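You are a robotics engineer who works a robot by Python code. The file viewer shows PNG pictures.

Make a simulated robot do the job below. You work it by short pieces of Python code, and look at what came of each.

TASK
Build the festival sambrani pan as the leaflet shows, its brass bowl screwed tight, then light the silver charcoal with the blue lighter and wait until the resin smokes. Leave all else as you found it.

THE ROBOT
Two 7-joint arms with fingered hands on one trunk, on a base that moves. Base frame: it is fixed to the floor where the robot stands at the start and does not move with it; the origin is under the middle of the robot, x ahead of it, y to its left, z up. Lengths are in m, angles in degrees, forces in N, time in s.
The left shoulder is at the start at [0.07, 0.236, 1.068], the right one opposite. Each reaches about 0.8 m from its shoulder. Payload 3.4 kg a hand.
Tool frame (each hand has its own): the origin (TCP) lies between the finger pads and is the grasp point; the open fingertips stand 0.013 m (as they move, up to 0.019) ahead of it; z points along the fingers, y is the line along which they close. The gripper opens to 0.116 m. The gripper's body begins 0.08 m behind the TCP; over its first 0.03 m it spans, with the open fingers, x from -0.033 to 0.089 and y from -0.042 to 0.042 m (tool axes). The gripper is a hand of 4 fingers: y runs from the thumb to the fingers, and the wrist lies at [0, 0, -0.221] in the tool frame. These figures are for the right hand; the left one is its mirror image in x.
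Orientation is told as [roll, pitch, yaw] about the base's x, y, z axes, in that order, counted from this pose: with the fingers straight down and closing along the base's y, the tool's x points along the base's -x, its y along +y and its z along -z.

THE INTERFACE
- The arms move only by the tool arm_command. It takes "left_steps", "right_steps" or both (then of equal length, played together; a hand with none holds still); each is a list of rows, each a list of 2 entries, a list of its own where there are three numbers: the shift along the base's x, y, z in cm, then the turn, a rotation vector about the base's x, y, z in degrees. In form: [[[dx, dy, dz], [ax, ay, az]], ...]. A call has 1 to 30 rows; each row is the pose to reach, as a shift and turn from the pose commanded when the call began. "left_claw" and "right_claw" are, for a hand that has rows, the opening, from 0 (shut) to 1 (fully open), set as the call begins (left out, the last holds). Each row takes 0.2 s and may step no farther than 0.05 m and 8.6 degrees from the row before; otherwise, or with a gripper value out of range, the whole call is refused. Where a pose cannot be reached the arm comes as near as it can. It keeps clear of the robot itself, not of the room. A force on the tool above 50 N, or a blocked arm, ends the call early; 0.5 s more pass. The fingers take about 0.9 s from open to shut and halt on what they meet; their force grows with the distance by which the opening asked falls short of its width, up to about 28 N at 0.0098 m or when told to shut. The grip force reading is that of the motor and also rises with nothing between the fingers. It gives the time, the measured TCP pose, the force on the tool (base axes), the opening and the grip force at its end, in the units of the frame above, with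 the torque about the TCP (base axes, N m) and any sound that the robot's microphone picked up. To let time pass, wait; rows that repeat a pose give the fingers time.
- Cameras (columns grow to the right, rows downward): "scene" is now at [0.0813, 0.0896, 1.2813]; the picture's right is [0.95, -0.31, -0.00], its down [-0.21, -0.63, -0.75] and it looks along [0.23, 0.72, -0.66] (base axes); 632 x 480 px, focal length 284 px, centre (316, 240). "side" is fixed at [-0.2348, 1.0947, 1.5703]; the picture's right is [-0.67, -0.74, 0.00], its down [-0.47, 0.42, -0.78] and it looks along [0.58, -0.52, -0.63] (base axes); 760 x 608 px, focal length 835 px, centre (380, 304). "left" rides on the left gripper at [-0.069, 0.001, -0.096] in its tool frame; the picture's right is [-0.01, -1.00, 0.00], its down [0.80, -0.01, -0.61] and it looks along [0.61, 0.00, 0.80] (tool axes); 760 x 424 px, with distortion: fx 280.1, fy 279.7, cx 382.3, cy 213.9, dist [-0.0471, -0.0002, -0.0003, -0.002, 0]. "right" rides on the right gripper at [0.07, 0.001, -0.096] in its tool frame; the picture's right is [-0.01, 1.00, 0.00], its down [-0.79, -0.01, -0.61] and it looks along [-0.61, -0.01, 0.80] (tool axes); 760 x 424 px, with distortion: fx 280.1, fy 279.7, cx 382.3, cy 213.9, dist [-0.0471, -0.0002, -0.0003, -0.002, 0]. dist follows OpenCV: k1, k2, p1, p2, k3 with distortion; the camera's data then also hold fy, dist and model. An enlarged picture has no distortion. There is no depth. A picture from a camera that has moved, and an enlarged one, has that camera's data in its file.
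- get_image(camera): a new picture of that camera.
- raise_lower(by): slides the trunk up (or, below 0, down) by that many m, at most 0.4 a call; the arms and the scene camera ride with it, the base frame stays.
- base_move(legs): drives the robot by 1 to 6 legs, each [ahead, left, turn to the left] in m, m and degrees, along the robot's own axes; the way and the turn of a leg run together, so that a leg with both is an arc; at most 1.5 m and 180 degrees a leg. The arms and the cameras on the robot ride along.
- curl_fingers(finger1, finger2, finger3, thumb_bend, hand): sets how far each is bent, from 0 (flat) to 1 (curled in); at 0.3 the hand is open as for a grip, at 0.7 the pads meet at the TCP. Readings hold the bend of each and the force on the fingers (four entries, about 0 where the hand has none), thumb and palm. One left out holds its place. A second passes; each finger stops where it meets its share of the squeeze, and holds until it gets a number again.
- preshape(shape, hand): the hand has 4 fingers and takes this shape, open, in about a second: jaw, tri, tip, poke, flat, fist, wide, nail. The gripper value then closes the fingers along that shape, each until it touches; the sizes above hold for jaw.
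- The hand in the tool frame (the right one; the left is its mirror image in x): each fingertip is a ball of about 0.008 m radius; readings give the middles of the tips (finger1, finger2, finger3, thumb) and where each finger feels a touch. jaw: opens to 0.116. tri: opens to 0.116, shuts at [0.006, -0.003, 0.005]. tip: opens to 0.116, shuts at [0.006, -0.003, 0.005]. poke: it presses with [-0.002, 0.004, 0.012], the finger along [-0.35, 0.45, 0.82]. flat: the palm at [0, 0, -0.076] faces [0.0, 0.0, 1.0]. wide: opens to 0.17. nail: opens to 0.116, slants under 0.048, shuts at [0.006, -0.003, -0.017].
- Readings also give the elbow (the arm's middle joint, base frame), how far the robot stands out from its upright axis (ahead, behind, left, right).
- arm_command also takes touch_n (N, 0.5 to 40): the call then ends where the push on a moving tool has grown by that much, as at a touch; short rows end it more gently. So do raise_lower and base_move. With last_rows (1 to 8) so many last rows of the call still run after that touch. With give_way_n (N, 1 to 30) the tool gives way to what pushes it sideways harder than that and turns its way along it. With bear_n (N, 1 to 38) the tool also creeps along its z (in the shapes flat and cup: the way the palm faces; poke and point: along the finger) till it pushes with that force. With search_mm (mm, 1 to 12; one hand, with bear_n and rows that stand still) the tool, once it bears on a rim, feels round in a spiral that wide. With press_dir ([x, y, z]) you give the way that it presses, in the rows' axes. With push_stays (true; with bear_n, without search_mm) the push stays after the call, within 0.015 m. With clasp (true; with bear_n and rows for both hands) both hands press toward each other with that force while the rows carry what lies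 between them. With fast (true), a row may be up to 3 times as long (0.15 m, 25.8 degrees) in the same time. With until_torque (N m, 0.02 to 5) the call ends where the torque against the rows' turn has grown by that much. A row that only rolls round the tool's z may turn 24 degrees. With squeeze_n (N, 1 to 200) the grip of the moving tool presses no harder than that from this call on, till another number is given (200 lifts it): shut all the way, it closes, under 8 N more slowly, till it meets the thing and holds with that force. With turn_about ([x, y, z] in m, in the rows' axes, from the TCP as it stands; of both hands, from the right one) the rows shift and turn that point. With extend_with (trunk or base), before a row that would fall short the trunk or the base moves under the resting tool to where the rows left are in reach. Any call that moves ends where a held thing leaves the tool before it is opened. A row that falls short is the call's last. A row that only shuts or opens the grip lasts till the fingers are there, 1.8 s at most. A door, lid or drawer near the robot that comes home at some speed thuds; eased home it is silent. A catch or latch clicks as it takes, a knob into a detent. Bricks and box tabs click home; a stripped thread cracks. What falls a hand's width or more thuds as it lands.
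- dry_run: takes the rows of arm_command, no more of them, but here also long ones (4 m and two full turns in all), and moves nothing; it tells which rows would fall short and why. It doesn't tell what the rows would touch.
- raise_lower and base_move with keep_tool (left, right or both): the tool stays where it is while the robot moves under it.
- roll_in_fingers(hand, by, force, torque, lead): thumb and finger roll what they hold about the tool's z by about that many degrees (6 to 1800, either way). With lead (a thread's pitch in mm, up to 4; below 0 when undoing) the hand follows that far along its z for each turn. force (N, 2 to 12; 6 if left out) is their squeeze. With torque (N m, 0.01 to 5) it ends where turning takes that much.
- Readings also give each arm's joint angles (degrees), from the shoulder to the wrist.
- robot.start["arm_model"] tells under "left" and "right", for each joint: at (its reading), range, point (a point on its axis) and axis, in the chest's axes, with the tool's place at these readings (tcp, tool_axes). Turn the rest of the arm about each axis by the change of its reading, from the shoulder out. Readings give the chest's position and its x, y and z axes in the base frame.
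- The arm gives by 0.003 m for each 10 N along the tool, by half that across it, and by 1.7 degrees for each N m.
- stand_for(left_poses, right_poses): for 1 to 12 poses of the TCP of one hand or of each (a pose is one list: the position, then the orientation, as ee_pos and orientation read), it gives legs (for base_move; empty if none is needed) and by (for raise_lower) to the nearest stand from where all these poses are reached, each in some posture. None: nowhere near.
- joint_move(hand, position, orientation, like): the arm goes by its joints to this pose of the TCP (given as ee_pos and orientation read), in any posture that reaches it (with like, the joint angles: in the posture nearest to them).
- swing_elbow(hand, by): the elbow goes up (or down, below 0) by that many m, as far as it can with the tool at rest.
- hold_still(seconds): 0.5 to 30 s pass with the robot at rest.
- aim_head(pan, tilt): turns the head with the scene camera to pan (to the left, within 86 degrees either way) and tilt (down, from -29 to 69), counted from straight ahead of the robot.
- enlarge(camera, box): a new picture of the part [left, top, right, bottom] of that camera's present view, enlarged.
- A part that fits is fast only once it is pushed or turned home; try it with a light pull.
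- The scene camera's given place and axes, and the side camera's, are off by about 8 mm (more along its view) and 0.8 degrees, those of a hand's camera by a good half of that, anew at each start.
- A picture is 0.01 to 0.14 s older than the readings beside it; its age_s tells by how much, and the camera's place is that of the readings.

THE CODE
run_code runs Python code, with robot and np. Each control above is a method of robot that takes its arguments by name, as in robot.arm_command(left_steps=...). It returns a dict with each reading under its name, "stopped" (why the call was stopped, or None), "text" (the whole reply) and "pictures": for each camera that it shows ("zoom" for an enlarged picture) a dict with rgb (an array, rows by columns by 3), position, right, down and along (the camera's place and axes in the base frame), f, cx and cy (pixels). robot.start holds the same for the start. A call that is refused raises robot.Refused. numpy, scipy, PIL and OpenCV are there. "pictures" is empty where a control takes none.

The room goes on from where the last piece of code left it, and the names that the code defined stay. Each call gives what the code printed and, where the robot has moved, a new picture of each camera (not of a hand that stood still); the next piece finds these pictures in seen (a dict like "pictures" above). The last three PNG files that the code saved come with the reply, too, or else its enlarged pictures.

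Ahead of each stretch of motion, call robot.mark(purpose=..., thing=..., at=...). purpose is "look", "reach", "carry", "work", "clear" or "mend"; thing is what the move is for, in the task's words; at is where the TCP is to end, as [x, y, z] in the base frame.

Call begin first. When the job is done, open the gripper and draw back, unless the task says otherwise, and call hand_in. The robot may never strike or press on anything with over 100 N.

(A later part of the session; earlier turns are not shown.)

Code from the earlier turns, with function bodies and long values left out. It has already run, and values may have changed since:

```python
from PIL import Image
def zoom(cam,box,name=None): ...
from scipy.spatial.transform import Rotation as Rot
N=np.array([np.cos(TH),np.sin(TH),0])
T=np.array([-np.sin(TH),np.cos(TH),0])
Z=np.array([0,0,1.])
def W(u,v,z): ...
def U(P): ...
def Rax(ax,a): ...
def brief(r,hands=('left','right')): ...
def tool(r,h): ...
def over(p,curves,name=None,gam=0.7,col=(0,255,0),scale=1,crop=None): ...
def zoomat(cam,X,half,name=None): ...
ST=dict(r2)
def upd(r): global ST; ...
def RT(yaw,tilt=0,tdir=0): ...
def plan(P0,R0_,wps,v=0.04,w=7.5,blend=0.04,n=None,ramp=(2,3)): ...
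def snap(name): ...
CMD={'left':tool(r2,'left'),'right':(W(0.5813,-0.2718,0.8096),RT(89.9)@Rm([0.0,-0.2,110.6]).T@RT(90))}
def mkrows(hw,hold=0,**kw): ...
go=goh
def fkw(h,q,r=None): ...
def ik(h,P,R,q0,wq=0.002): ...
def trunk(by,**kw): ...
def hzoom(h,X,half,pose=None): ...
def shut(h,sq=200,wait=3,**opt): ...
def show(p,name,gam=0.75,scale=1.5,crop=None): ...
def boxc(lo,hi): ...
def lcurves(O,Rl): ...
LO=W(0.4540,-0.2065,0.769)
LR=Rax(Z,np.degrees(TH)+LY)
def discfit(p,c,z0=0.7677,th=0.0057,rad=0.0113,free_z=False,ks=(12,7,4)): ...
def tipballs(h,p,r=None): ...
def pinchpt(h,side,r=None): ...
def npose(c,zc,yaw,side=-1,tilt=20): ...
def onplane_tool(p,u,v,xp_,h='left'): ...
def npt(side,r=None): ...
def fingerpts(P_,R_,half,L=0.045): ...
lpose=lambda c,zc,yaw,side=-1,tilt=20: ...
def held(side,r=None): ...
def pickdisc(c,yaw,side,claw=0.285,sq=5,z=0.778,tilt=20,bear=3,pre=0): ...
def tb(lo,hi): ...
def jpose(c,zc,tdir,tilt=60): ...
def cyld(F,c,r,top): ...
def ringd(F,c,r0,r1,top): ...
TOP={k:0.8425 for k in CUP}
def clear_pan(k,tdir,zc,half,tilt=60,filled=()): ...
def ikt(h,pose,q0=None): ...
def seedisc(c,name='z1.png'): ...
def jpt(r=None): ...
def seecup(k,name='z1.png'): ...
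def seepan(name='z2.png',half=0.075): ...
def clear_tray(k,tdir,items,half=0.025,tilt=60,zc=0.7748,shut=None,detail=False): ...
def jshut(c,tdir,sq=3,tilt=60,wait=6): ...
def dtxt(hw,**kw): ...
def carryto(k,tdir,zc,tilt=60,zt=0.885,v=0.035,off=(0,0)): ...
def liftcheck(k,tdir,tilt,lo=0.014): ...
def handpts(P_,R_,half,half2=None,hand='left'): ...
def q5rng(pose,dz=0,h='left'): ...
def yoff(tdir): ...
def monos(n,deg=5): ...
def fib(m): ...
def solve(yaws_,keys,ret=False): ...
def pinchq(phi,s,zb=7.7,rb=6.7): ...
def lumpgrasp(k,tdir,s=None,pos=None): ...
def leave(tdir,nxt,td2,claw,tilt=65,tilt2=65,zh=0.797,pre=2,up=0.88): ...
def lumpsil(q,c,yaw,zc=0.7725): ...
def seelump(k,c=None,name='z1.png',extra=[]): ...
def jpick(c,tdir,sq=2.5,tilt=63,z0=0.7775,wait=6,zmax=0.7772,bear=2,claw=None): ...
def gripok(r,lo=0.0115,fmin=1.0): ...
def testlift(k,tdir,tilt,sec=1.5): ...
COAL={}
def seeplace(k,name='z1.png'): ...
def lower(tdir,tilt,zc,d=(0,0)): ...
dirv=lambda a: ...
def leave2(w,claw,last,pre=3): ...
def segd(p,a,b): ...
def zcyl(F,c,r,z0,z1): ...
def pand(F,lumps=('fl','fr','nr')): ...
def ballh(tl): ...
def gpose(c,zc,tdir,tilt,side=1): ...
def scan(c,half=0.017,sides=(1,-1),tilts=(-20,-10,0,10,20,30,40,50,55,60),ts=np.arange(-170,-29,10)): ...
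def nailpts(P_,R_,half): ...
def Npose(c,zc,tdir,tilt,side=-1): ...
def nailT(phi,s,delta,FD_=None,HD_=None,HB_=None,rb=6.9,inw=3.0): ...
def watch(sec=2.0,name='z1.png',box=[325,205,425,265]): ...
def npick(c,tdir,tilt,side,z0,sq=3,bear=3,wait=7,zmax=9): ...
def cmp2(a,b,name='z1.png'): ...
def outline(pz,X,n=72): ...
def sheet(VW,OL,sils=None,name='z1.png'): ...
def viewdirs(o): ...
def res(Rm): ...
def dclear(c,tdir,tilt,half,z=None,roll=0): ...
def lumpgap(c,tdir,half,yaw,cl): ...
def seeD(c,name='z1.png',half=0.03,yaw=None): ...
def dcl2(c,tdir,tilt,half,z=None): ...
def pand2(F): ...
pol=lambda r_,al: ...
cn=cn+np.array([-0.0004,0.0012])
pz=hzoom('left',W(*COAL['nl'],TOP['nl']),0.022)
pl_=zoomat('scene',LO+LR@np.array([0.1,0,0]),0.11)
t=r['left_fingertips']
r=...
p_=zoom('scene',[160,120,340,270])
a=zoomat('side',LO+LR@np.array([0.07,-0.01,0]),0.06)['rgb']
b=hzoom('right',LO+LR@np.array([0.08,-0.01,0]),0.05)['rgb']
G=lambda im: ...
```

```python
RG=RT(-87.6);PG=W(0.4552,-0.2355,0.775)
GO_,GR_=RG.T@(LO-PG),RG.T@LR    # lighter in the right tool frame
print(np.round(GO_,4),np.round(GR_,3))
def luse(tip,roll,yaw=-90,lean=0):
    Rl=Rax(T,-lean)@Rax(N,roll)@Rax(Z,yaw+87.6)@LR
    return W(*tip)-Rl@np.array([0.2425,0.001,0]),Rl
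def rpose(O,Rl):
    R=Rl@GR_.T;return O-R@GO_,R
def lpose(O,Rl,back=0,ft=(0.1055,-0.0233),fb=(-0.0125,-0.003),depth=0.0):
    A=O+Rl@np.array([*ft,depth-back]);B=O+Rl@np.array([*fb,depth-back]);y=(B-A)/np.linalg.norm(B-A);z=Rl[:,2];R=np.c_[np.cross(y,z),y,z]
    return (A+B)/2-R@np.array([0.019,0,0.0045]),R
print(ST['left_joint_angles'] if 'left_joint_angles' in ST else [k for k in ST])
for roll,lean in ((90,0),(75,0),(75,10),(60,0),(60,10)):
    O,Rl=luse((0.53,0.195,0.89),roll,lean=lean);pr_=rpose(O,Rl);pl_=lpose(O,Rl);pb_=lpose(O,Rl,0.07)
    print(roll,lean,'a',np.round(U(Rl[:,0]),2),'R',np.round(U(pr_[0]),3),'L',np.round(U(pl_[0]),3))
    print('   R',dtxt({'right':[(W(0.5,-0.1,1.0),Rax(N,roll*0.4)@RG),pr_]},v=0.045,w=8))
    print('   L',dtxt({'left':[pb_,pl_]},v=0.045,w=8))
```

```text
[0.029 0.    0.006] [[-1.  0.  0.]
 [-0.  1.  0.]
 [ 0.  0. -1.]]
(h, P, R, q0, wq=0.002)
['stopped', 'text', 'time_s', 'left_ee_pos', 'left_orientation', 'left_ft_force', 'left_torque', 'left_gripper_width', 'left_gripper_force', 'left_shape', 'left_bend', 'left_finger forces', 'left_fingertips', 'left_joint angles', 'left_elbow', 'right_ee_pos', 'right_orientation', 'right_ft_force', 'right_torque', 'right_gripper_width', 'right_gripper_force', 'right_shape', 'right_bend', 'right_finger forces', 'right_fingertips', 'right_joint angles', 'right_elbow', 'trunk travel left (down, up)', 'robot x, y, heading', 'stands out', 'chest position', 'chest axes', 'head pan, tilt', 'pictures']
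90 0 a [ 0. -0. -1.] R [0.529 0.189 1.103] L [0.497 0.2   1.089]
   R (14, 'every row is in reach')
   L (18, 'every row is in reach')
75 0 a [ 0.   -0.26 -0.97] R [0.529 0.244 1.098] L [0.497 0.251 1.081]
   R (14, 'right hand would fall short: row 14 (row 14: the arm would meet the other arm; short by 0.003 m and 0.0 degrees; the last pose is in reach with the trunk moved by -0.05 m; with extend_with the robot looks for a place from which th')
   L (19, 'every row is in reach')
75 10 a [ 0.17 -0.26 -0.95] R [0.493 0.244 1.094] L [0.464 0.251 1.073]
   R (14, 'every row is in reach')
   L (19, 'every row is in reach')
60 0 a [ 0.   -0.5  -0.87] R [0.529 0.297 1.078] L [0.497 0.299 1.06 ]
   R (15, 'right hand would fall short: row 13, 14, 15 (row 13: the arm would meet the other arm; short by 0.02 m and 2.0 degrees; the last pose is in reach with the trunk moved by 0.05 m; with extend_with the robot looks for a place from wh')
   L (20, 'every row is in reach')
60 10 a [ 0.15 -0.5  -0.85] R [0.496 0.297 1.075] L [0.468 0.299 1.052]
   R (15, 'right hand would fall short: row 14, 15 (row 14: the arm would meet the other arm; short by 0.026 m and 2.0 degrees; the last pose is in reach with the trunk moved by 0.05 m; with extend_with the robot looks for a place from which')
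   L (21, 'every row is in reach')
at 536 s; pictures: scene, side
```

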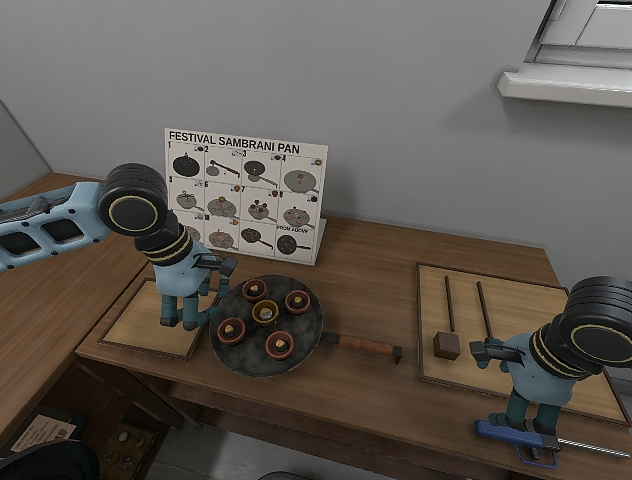

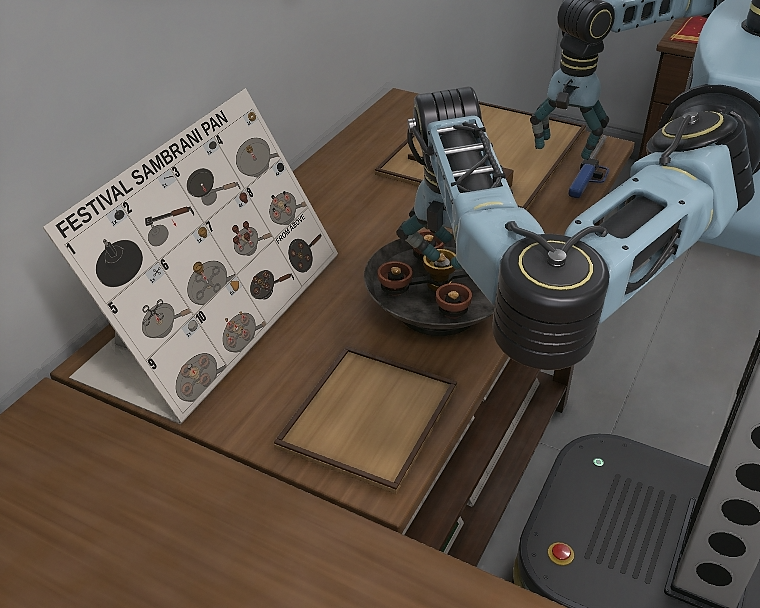

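```python
def dfull(hw,**kw):
    a,_=mkrows(hw,**kw);t=robot.dry_run(**a)['text'].split('\n');return len(list(a.values())[0]),' | '.join(l for l in t if 'fingertips' not in l)
for roll,lean in ((90,0),(80,8),(75,10),(60,10)):
    O,Rl=luse((0.53,0.195,0.89),roll,lean=lean);pr_=rpose(O,Rl);pl_=lpose(O,Rl);pb_=lpose(O,Rl,0.09)
    print(roll,lean,dfull({'right':[(W(0.5,-0.1,1.0),Rax(N,roll*0.4)@RG),pr_],'left':[pb_,pl_]},v=0.045,w=8))
    print('   q R',ikt('right',pr_),'L',ikt('left',pl_))
print([j['range'] for j in robot.start['arm_model']['left']['joints']] if 'joints' in robot.start['arm_model']['left'] else robot.start['arm_model']['left'])
```

```text
90 0 (18, 'every row is in reach')
   q R (array([ 44,  18, -50, 116,  87, -38,  64]), np.float64(0.0)) L (array([ 147,  106, -147,  126,  164,  -62,  -72]), np.float64(4.3))
80 8 (19, 'every row is in reach')
   q R (array([ 51,  12, -55, 117,  68, -47,  77]), np.float64(0.0)) L (array([ 144,  119, -147,  124,  164,  -73,  -83]), np.float64(5.0))
75 10 (20, 'every row is in reach')
   q R (array([ 54,   7, -57, 116,  62, -52,  81]), np.float64(0.0)) L (array([ 144,  124, -147,  122,  164,  -77,  -85]), np.float64(9.4))
60 10 (21, 'every row is in reach')
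   q R (array([ 66,  -5, -62, 102,  59, -63,  88]), np.float64(0.0)) L (array([ 159,  147, -147,  113,  154,  -92,  -70]), np.float64(25.6))
{'at': [-23.38, 76.0, 46.3, 115.86, 87.5, -115.39, 107.1], 'range': [[-66.0, 170.0], [-23.0, 147.0], [-147.0, 147.0], [2.0, 144.0], [-164.0, 164.0], [-115.0, 115.0], [-172.0, 172.0]], 'point': [[0.0678, 0.1674, 0.0005], [0.0678, 0.2343, 0.0006], [0.06, 0.314, -0.0175], [0.0678, 0.5048, -0.0491], [0.1605, 0.5061, -0.0083], [0.3384, 0.4511, 0.0807], [0.3386, 0.4513, 0.0257]], 'axis': [[0.0, -1.0, -0.0016], [0.9187, 0.0007, -0.3949], [0.0955, -0.9707, 0.2206], [0.3994, -0.1656, -0.9017], [-0.8622, 0.2666, -0.4309], [-0.294, -0.9558, -0.0031], [-0.003, -0.0023, 1.0]], 'slides': [False, False, False, False, False, False, False], 'tcp': [0.3391, 0.4516, -0.1408], 'tool_axes': [[-1.0, -0.0001, -0.003], [-0.0001, 1.0, 0.0023], [0.003, 0.0023, -1.0]]}
at 536 s; pictures: scene, side
```

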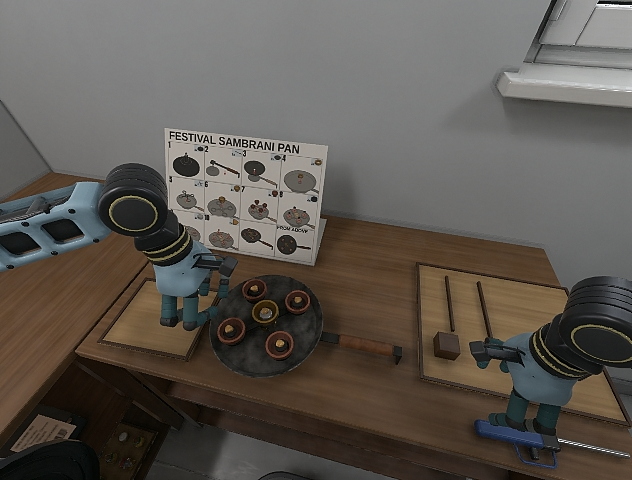

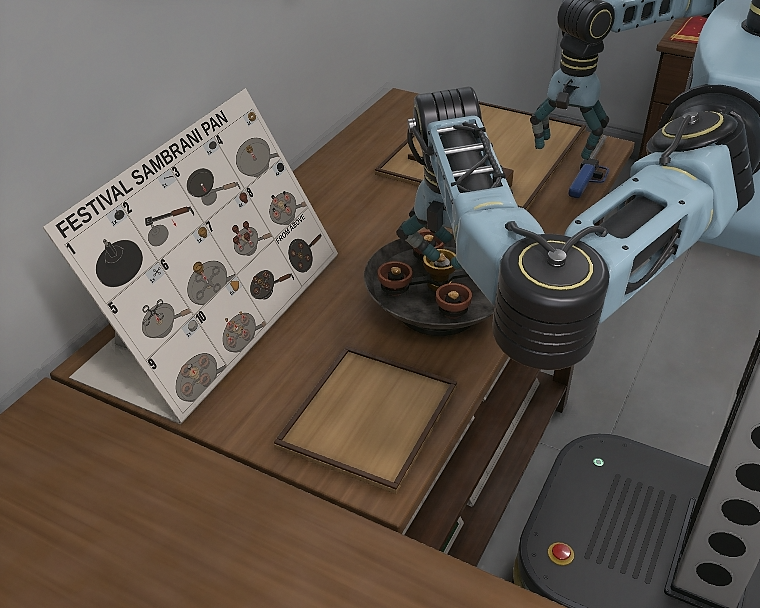

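```python
for roll in (90,100,110,120):
  for yaw in (-90,-75):
    for lean in (0,10):
        O,Rl=luse((0.53,0.19,0.885),roll,lean=lean);tipP=O+Rl@np.array([0.2425,0.001,0]);Y=Rax(Z,yaw+90);O=tipP+Y@(O-tipP);Rl=Y@Rl
        pr_=rpose(O,Rl);pl_=lpose(O,Rl)
        print(roll,yaw,lean,'R',*ikt('right',pr_),'L',*ikt('left',pl_),'Lflip',*ikt('left',pl_,[30,40,-20,120,40,50,100]))
```

```text
90 -90 0 R [ 43  19 -49 116  88 -38  62] 0.0 L [ 145  105 -147  127  164  -61  -73] 5.2 Lflip [ 24  99 -37 125   9  62  83] 0.0
90 -90 10 R [ 41  21 -52 124  79 -36  60] 0.0 L [ 133  109 -138  131  164  -63  -86] 0.0 Lflip [ 30 107 -48 131  13  63  65] 0.0
90 -75 0 R [ 45  11 -44 102 108 -56  41] 0.0 L [ 150  125 -147  138  141  -53  -55] 0.0 Lflip [ 34 111 -51 138  25  47  67] 0.0
90 -75 10 R [ 41  15 -45 111 105 -53  36] 0.0 L [ 153  144 -147  144  128  -65  -54] 0.8 Lflip [ 77 112 -92 144   5  44  72] 0.7
100 -90 0 R [ 30  21 -41 118 101 -37  42] 0.0 L [ 146   94 -146  129  164  -54  -71] 0.0 Lflip [ 23  95 -26 129  -7  53 101] 0.0
100 -90 10 R [ 27  23 -43 125  99 -36  35] 0.0 L [ 103  101 -106  137  164  -52  -83] 0.0 Lflip [ 30 107 -40 137   5  50  77] 0.0
100 -75 0 R [ 36  12 -37 102 117 -58  30] 0.0 L [ 93 100 -94 140 162 -36 -67] 0.0 Lflip [ 29 108 -36 140  11  35  87] 0.0
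100 -75 10 R [ 31  15 -37 109 116 -58  22] 0.0 L [ 124  106 -126  144  151  -41  -70] 10.5 Lflip [ 140  111 -140  144  -38   44  118] 10.4
110 -90 0 R [ 15  16 -31 117 113 -45  24] 0.0 L [ 58  85 -52 132 149 -50 -53] 0.0 Lflip [ 38  82 -32 132 -35  52 130] 0.0
110 -90 10 R [ 12  17 -32 122 113 -47  14] 0.0 L [ 78  95 -75 142 152 -43 -67] 0.0 Lflip [ 21 104 -21 142 -11  40  97] 0.0
110 -75 0 R [ 27  11 -31  99 125 -63  20] 0.0 L [ 69  90 -64 141 139 -33 -39] 0.0 Lflip [  2 114  -3 141   7  27  99] 0.0
110 -75 10 R [ 24  12 -31 104 125 -65  11] 0.0 L [ 147   93 -143  144  137  -35  -47] 14.3 Lflip [ 142   93 -138  144  -43   35  132] 14.2
120 -90 0 R [  5  10 -24 113 123 -55  10] 0.0 L [ 50  69 -38 133 123 -58 -27] 0.0 Lflip [ 53  71 -42 133 -56  57 152] 0.0
120 -90 10 R [  3  11 -24 116 124 -59   0] 0.0 L [ 97  84 -89 144 131 -41 -41] 1.0 Lflip [ 73  84 -64 144 -52  43 141] 0.9
120 -75 0 R [ 21   8 -26  94 132 -70  11] 0.0 L [ 60  74 -49 139 110 -46  -8] 0.0 Lflip [ 60  74 -49 139 -70  46 172] 0.0
120 -75 10 R [ 19   9 -26  97 133 -74   3] 0.0 L [ 134   77 -125  144  121  -30  -21] 11.7 Lflip [ 155   71 -147  144  -46   24  148] 11.5
at 536 s; pictures: none, as the robot has not moved
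```

```python
THING='blue lighter'
w=[(W(0.4575,-0.2340,0.812),RG),(W(0.4552,-0.2355,0.7758),RG)]
n,t=dtxt({'right':w},v=0.022,blend=0.015,ramp=(2,3));print(n,t)
if t.startswith('every'):
    robot.mark(purpose='reach',thing=THING,at=[float(a) for a in w[-1][0]])
    r=go({'right':w},v=0.022,blend=0.015,ramp=(2,3),opt=dict(right_claw=0.33))
    snap('S108');pz=hzoom('right',LO+LR@np.array([0.035,0,0]),0.04);over(pz,lcurves(LO,LR)+tipballs('right',pz),'z1.png',gam=0.6,scale=1.5)
    pz=zoomat('side',LO+LR@np.array([0.04,0,0]),0.05);over(pz,lcurves(LO,LR)+tipballs('right',pz),'z2.png',gam=0.6,scale=1.3)
```

```text
7 every row is in reach
t 537.8 stopped: None base [0.1301, 0.0803, 20.7] chest z 1.127
  right U [ 0.4545 -0.2383  0.7745] rpy [0.2, 0.0, -66.9] F [0.8, 0.9, -0.6] Tq [0.0, -0.02, -0.01] w 0.0369 gf 0.1 ff [0.1, 0.0, 0.0, 0.0, 0.1, 0.0] q [41.2, 80.5, -69.9, 136.6, 63.7, -76.3, 55.3]
  >> ["right joints allow a turn about the tool's z of: [110.0, -220.0]"]
   off mm [-0.7 -2.8 -1.3] deg [ 0.  -0.2  0.2] tips [[0.0182, 0.0268, 0.0051], [-0.0193, 0.0275, 0.0053], [-0.0184, -0.027, 0.0045], [0.0187, -0.027, 0.0053]] touch None
at 538 s; pictures: scene, right, side, z1.png, z2.png
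```

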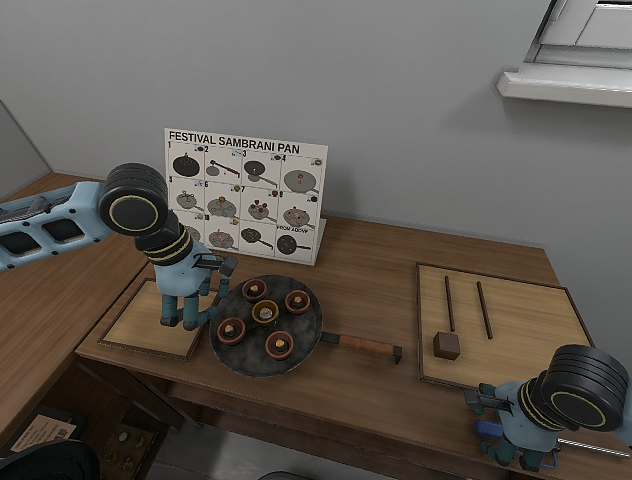

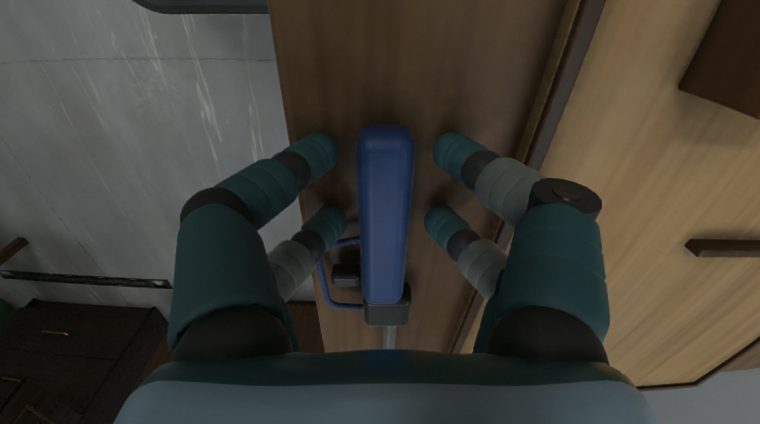

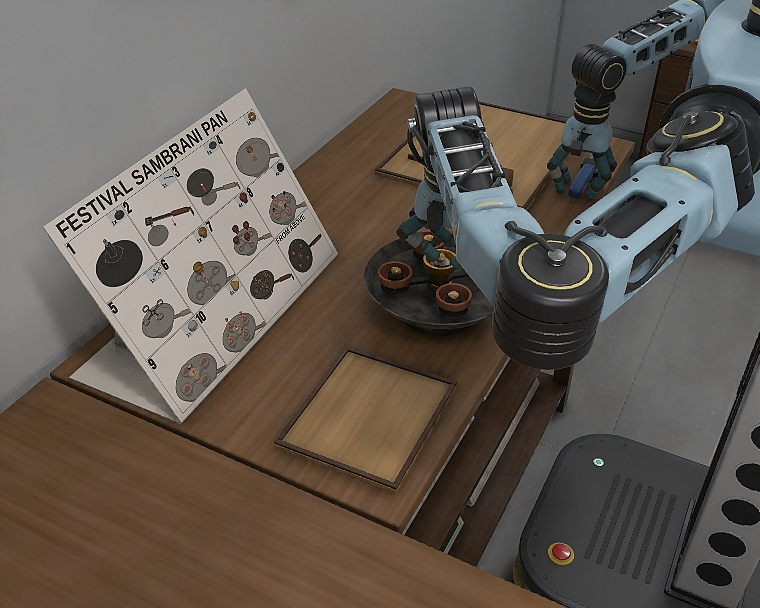

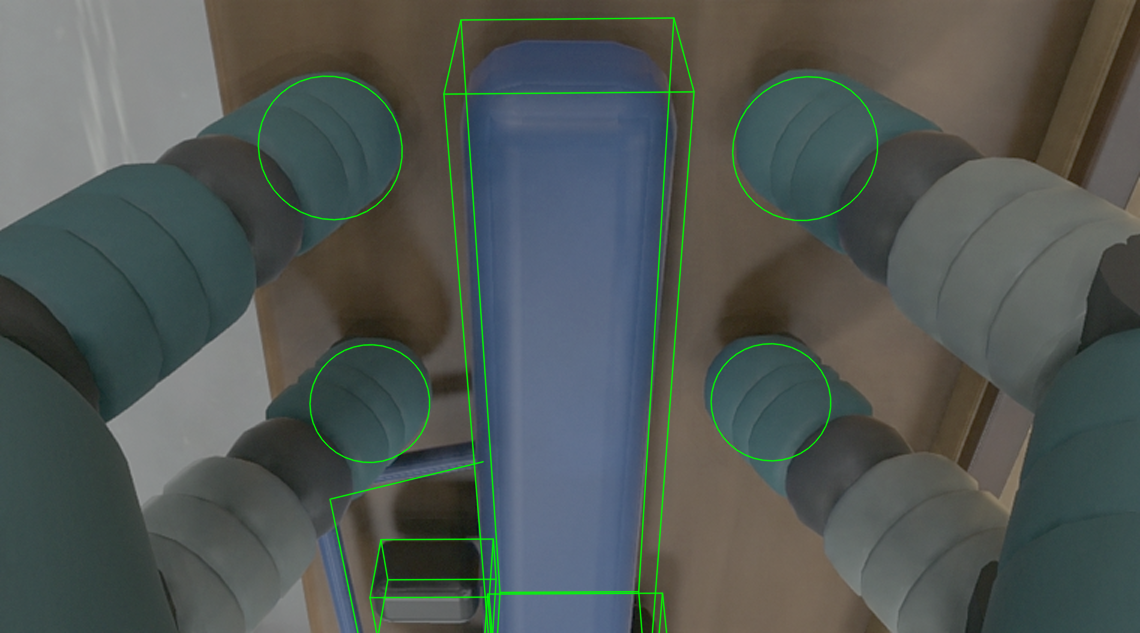

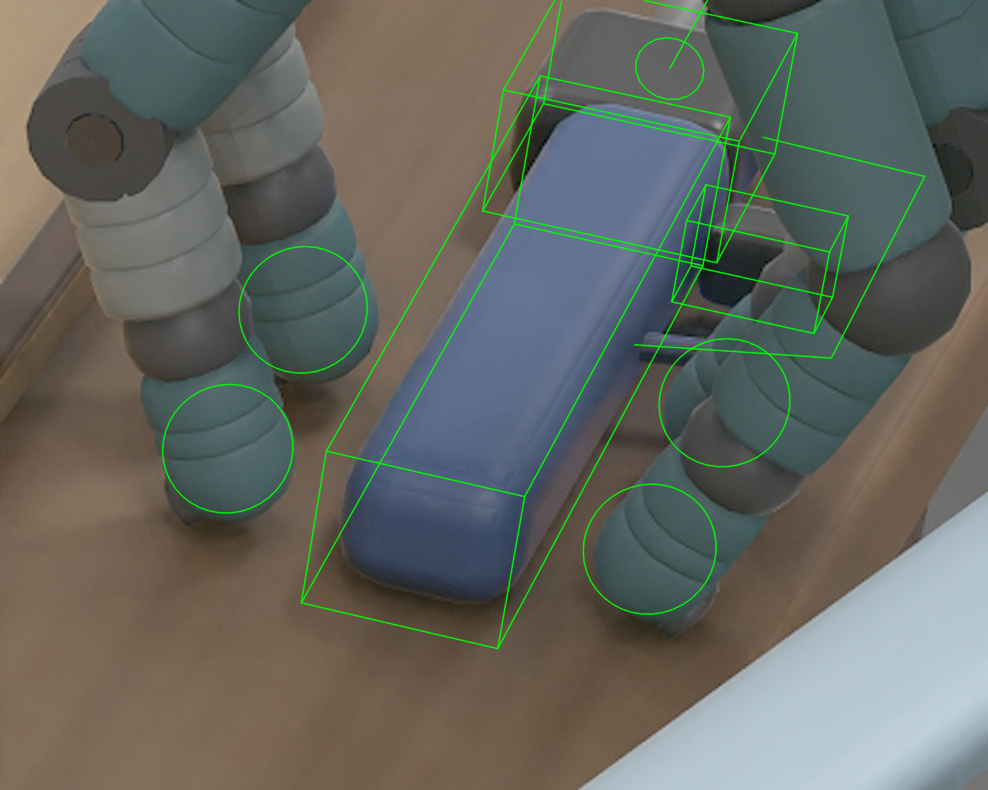

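```python
r=shut('right',200,wait=3)
t=np.array(r['right_fingertips']);print('half',(t[0,1]-t[3,1])/2,(t[1,1]-t[2,1])/2)
snap('S109');pz=hzoom('right',LO+LR@np.array([0.06,0,0]),0.06);over(pz,lcurves(LO,LR)+tipballs('right',pz),'z1.png',gam=0.6,scale=1.5)
PGm=tool(ST,'right');print(U(PGm[0]))
F=handpts(*CMD['left'],0.066);print('left lowest when open',F[:,2].min())
```

```text
t 539.4 stopped: None base [0.1301, 0.0803, 20.7] chest z 1.127
  right U [ 0.4547 -0.2384  0.7743] rpy [0.2, 0.0, -67.0] F [0.0, 0.6, -0.4] Tq [0.02, -0.01, -0.02] w 0.0193 gf 28.6 ff [26.9, 25.8, 24.5, 0.1, 28.1, 0.1] q [41.2, 80.6, -69.9, 136.6, 63.7, -76.2, 55.3]
  >> ["right joints allow a turn about the tool's z of: [110.0, -220.0]"]
   tips [[0.0185, 0.0178, 0.0036], [-0.0198, 0.0168, 0.005], [-0.0185, -0.0167, 0.0032], [0.019, -0.0152, 0.0038]] touch [[0.0193, 0.0144, 0.0038], [-0.0182, 0.0121, 0.0044], [-0.019, -0.012, 0.0033], [0.0176, -0.0095, 0.0043]]
half 0.0165 0.01675
[ 0.4547 -0.2384  0.7743]
left lowest when open 0.9006468266981811
at 539 s; pictures: scene, right, side, z1.png
```

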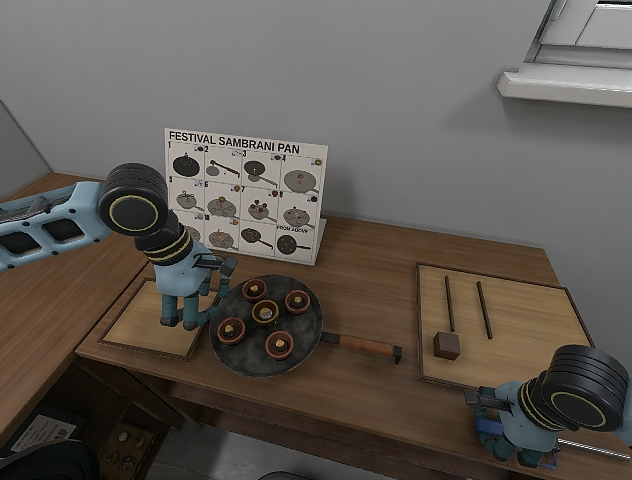

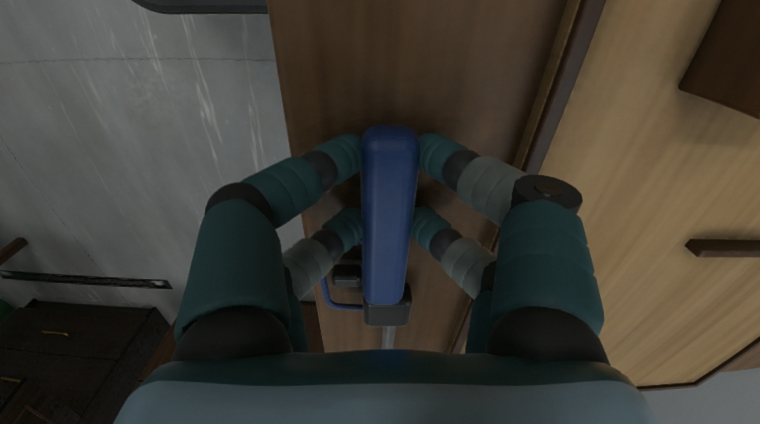

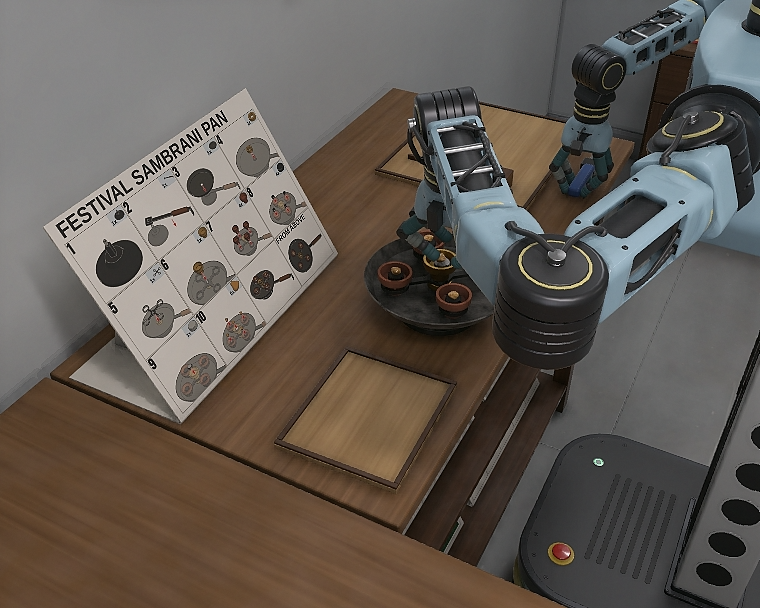

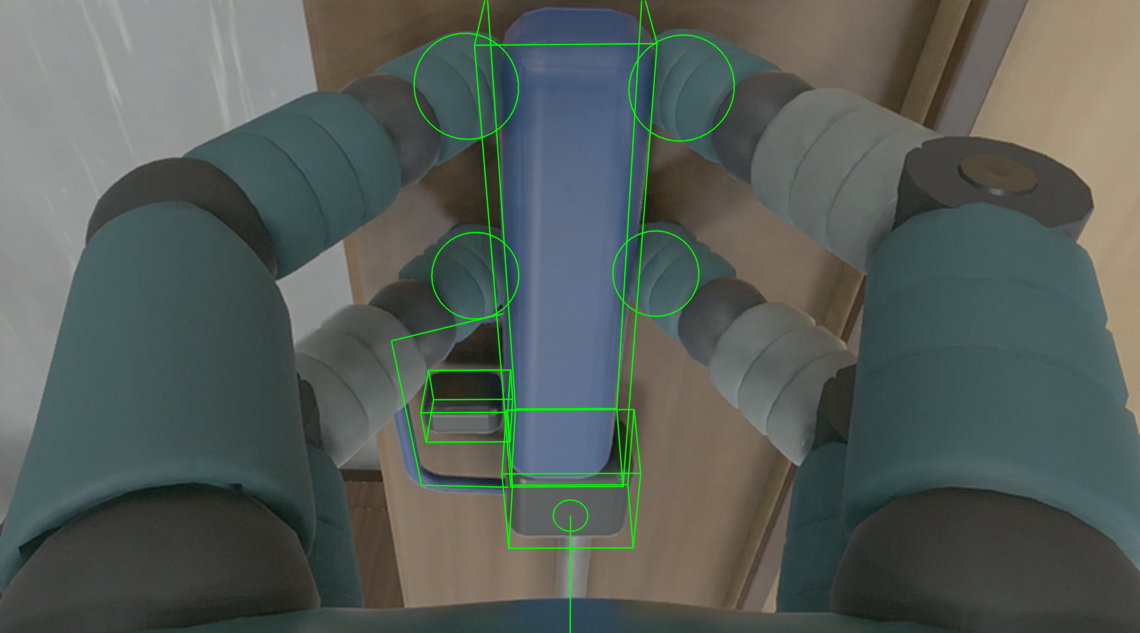

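```python
RG0=CMD['right']
ROLL=108;TIPH=(0.536,0.1787,0.895)
OU,RU_=luse(TIPH,ROLL)
wr=[(RG0[0]+0.05*Z,RG0[1]),rpose(*luse((0.485,-0.28,0.875),25,yaw=-89)),rpose(*luse((0.52,-0.02,0.905),72)),rpose(OU,RU_)]
SB=lpose(OU,RU_,0.06)
mid=((CMD['left'][0]+SB[0])/2+0.07*T+0.01*Z,Rot.from_rotvec(0.5*Rot.from_matrix(SB[1]@CMD['left'][1].T).as_rotvec()).as_matrix()@CMD['left'][1])
wl=[mid,SB]
kw=dict(v=0.04,w=7,blend=0.04,ramp=(2,4))
print(dfull({'right':wr,'left':wl},**kw))
n=dfull({'right':wr,'left':wl},**kw)[0]
Pr,Rr=plan(*CMD['right'],wr,n=n,**kw);Pl,Rl_=plan(*CMD['left'],wl,n=n,**kw)
qr=np.array(ST['right_joint angles']);ql=np.array(ST['left_joint angles'])
for i in range(n):
    O=Pr[i]+Rr[i]@GO_;Rl=Rr[i]@GR_;Ls=np.array([U(O+Rl@np.array([a,b,0])) for a,b in [(a,0) for a in np.linspace(0,0.2425,20)]+[(0.12,-0.036),(0.07,-0.036)]])
    FL=handpts(Pl[i],Rl_[i],0.06);FR=handpts(Pr[i],Rr[i],0.017,hand='right')
    dLL=(np.linalg.norm(FL[:,None,:3]-Ls[None],axis=2)-FL[:,3:4]).min()-0.012;dLR=(np.linalg.norm(FL[:,None,:3]-FR[None,:,:3],axis=2)-FL[:,3:4]-FR[:,3][None]).min()
    qr,er=ik('right',Pr[i],Rr[i],qr);ql,el=ik('left',Pl[i],Rl_[i],ql)
    print(i,'tip',np.round(Ls[19],3),'L',np.round(U(Pl[i]),3),round(dLL,3),round(dLR,3),np.round(qr).astype(int),np.round(U(fkw('right',qr)[2][3]),2),np.round(ql).astype(int),np.round(U(fkw('left',ql)[2][3]),2),round(er+el,1))
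```

```text
(21, 'every row is in reach')
0 tip [ 0.464 -0.449  0.786] L [0.495 0.266 0.922] 0.456 0.366 [ 43  80 -68 138  67 -79  56] [ 0.28 -0.47  1.08] [ 68  81 -64 134  97 -86  49] [0.29 0.53 1.11] 0.0
1 tip [ 0.465 -0.443  0.821] L [0.496 0.268 0.932] 0.449 0.36 [ 47  81 -65 141  72 -84  57] [ 0.28 -0.47  1.09] [ 68  85 -63 135  99 -83  43] [0.27 0.53 1.12] 0.0
2 tip [ 0.468 -0.418  0.83 ] L [0.496 0.271 0.944] 0.421 0.348 [ 50  80 -61 141  80 -84  58] [ 0.28 -0.47  1.09] [ 69  89 -63 136 102 -79  36] [0.25 0.54 1.13] 0.0
3 tip [ 0.472 -0.387  0.84 ] L [0.497 0.274 0.955] 0.389 0.334 [ 53  77 -58 141  86 -85  60] [ 0.3  -0.47  1.09] [ 70  93 -62 136 106 -76  29] [0.23 0.54 1.14] 0.0
4 tip [ 0.476 -0.355  0.851] L [0.497 0.277 0.966] 0.359 0.323 [ 56  73 -55 141  92 -85  63] [ 0.31 -0.46  1.08] [ 71  96 -62 136 110 -73  21] [0.22 0.54 1.14] 0.0
5 tip [ 0.48  -0.321  0.862] L [0.498 0.28  0.977] 0.329 0.313 [ 59  69 -53 139  96 -85  66] [ 0.33 -0.46  1.08] [ 72  99 -63 135 115 -71  13] [0.2  0.54 1.15] 0.0
6 tip [ 0.484 -0.286  0.873] L [0.498 0.283 0.988] 0.299 0.302 [ 62  64 -51 137 100 -85  69] [ 0.35 -0.45  1.08] [ 73 102 -64 134 119 -69   5] [0.19 0.54 1.15] 0.0
7 tip [ 0.489 -0.253  0.873] L [0.498 0.284 0.999] 0.276 0.287 [ 61  63 -49 136 103 -81  69] [ 0.36 -0.44  1.07] [ 74 104 -65 133 124 -68  -2] [0.18 0.54 1.15] 0.0
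8 tip [ 0.494 -0.219  0.873] L [0.499 0.283 1.01 ] 0.254 0.264 [ 61  62 -46 134 106 -76  68] [ 0.36 -0.44  1.07] [ 76 105 -66 132 128 -68  -9] [0.18 0.53 1.15] 0.0
9 tip [ 0.499 -0.182  0.875] L [0.499 0.28  1.02 ] 0.232 0.241 [ 59  60 -45 133 108 -72  67] [ 0.36 -0.44  1.07] [ 77 105 -67 131 132 -67 -16] [0.17 0.53 1.15] 0.0
10 tip [ 0.504 -0.143  0.879] L [0.5   0.274 1.03 ] 0.207 0.215 [ 58  58 -43 132 110 -67  67] [ 0.37 -0.43  1.06] [ 78 105 -68 130 136 -66 -21] [0.17 0.53 1.15] 0.0
11 tip [ 0.509 -0.102  0.885] L [0.5   0.265 1.04 ] 0.182 0.189 [ 57  56 -42 130 111 -62  66] [ 0.37 -0.42  1.05] [ 79 105 -69 130 139 -66 -27] [0.18 0.53 1.15] 0.0
12 tip [ 0.514 -0.06   0.893] L [0.501 0.253 1.049] 0.155 0.162 [ 55  53 -41 129 111 -57  65] [ 0.38 -0.41  1.04] [ 80 104 -70 130 142 -65 -31] [0.18 0.54 1.14] 0.0
13 tip [ 0.518 -0.021  0.895] L [0.501 0.241 1.058] 0.132 0.138 [ 52  51 -40 129 112 -51  62] [ 0.38 -0.41  1.03] [ 81 103 -71 129 145 -64 -36] [0.19 0.54 1.14] 0.0
14 tip [0.522 0.02  0.893] L [0.501 0.229 1.067] 0.109 0.113 [ 47  47 -40 128 112 -46  58] [ 0.38 -0.4   1.01] [ 82 101 -72 129 148 -63 -41] [0.19 0.54 1.14] 0.0
15 tip [0.525 0.06  0.891] L [0.502 0.217 1.076] 0.089 0.091 [ 42  44 -40 127 113 -41  52] [ 0.38 -0.38  0.98] [ 82  99 -73 129 151 -62 -46] [0.2  0.54 1.14] 0.0
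16 tip [0.529 0.099 0.889] L [0.502 0.204 1.085] 0.072 0.073 [ 36  39 -39 125 114 -38  44] [ 0.37 -0.37  0.96] [ 83  97 -73 128 154 -61 -50] [0.21 0.54 1.14] 0.0
17 tip [0.531 0.133 0.89 ] L [0.503 0.193 1.094] 0.057 0.06 [ 30  33 -38 123 117 -37  36] [ 0.36 -0.34  0.93] [ 83  95 -74 127 157 -60 -55] [0.22 0.54 1.14] 0.0
18 tip [0.533 0.158 0.892] L [0.503 0.185 1.099] 0.046 0.053 [ 27  28 -37 120 119 -37  30] [ 0.35 -0.32  0.91] [ 83  93 -74 127 158 -60 -58] [0.23 0.54 1.13] 0.0
19 tip [0.535 0.173 0.894] L [0.503 0.18  1.103] 0.041 0.049 [ 24  25 -37 119 120 -38  26] [ 0.35 -0.31  0.9 ] [ 83  92 -74 126 160 -60 -60] [0.24 0.54 1.13] 0.0
20 tip [0.535 0.179 0.895] L [0.503 0.178 1.104] 0.04 0.048 [ 24  24 -37 118 120 -38  24] [ 0.34 -0.31  0.9 ] [ 83  91 -74 126 160 -60 -61] [0.24 0.54 1.13] 0.0
at 539 s; pictures: scene, side
```

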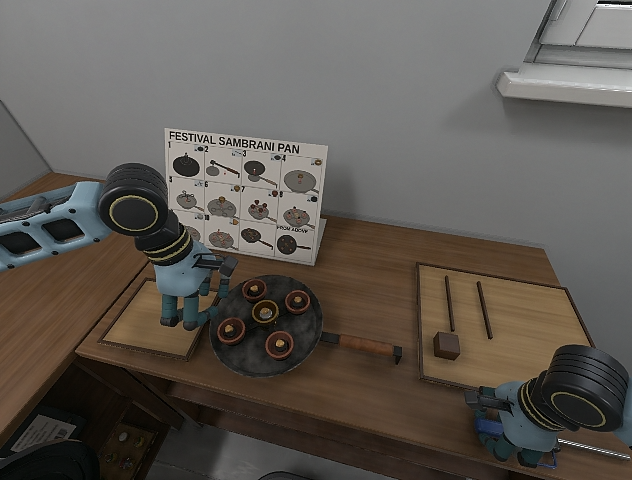

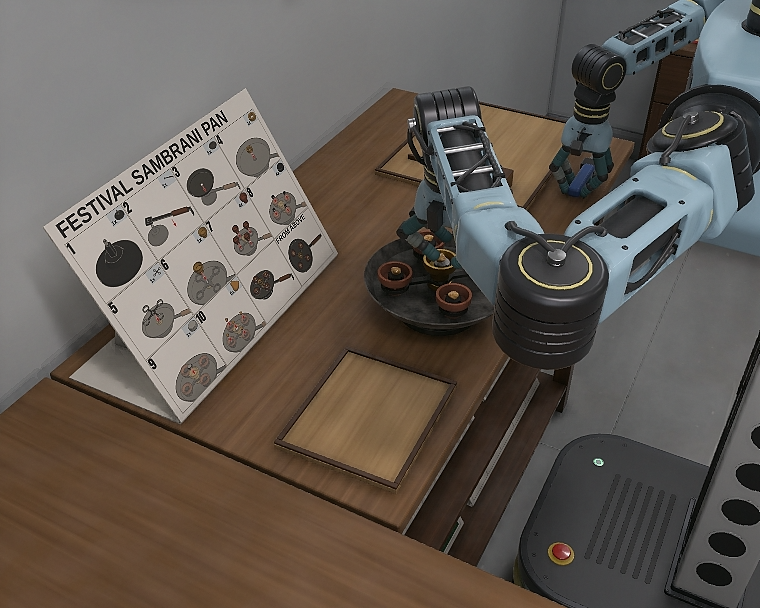

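```python
wr=[(RG0[0]+0.05*Z,RG0[1]),rpose(*luse((0.485,-0.28,0.878),25,yaw=-89)),rpose(*luse((0.52,-0.02,0.915),72)),rpose(OU,RU_)]
mid=((CMD['left'][0]+SB[0])/2+0.035*T+0.01*Z,mid[1]);wl=[mid,SB]
n,t=dfull({'right':wr,'left':wl},**kw);print(n,t)
if t.startswith('every'):
    robot.mark(purpose='reach',thing="blue lighter's trigger",at=[float(a) for a in lpose(OU,RU_)[0]])
    r=upd(robot.preshape(shape='jaw',hand='left'));brief(r)
    robot.mark(purpose='carry',thing='blue lighter to the silver charcoal',at=[float(a) for a in wr[-1][0]])
    r=go({'right':wr,'left':wl},opt=dict(left_claw=0.9),**kw)
    snap('S110')
    P_,R_=tool(ST,'right');Oc,Rc=CMD['right'][0]+CMD['right'][1]@GO_,CMD['right'][1]@GR_
    pL=hzoom('left',Oc+Rc@np.array([0.055,-0.01,0]),0.05);over(pL,lcurves(Oc,Rc)+tipballs('left',pL),'z1.png',gam=0.6,scale=1.5)
    pS=zoomat('scene',W(0.536,0.18,0.88),0.06);over(pS,lcurves(Oc,Rc),'z2.png',gam=0.6,scale=1.5)
    pD_=zoomat('side',W(0.536,0.15,0.99),0.17);over(pD_,lcurves(Oc,Rc),'z3.png',gam=0.6,scale=1.5)
```

```text
21 every row is in reach
t 540.3 stopped: None base [0.1301, 0.0803, 20.7] chest z 1.127
  left U [0.4951 0.2633 0.9163] rpy [0.1, -10.0, -71.4] F [-0.3, 0.0, -0.1] Tq [-0.01, -0.02, -0.03] w 0.1137 gf 0.1 ff [0.0, 0.1, 0.0, 0.0, 0.0, 0.0] q [67.8, 79.4, -65.0, 134.7, 95.3, -87.0, 52.5]
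  right U [ 0.4547 -0.2384  0.7744] rpy [0.2, 0.0, -67.0] F [-0.2, -0.1, 0.3] Tq [0.0, 0.0, 0.02] w 0.0193 gf 27.8 ff [26.9, 25.8, 24.6, 0.0, 28.3, 0.0] q [41.2, 80.6, -69.9, 136.6, 63.7, -76.2, 55.3]
t 545.7 stopped: None base [0.1301, 0.0803, 20.7] chest z 1.1279
  right U [0.5325 0.1066 1.0959] rpy [-179.4, 72.1, 110.6] F [-0.1, -0.3, -0.1] Tq [-0.01, -0.03, -0.01] w 0.0193 gf 27.9 ff [25.4, 26.7, 25.1, 0.0, 26.8, 0.0] q [24.0, 26.8, -37.6, 119.5, 123.1, -36.1, 22.5]
  left U [0.5029 0.1772 1.1041] rpy [71.7, -9.3, -156.3] F [1.1, 0.0, -0.3] Tq [0.02, 0.01, 0.0] w 0.1044 gf 0.1 ff [0.1, 0.1, 0.0, 0.0, 0.1, 0.1] q [78.4, 91.8, -69.4, 127.4, 159.7, -58.6, -60.0]
  >> ["left joints allow a turn about the tool's z of: [110.0, -230.0]", "right joints allow a turn about the tool's z of: [180.0, -200.0]"]
   off mm [-2.5 -0.5 -0.3] deg [-0.1  0.2 -0.4] tips [[0.0185, 0.0178, 0.0036], [-0.0198, 0.0168, 0.005], [-0.0185, -0.0167, 0.0032], [0.019, -0.0152, 0.0038]] touch [[0.0195, 0.014, 0.0038], [-0.0178, 0.0123, 0.0041], [-0.0184, -0.0116, 0.0035], [0.0192, -0.0106, 0.0037]]
   off mm [-0.2 -1.3 -0.3] deg [0.1 0.  0.2] tips [[-0.019, 0.0599, 0.0045], [0.0191, 0.06, 0.0056], [0.0188, -0.0595, 0.0043], [-0.0182, -0.0598, 0.0046]] touch None
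at 546 s; pictures: scene, right, left, side, z1.png, z2.png, z3.png
```

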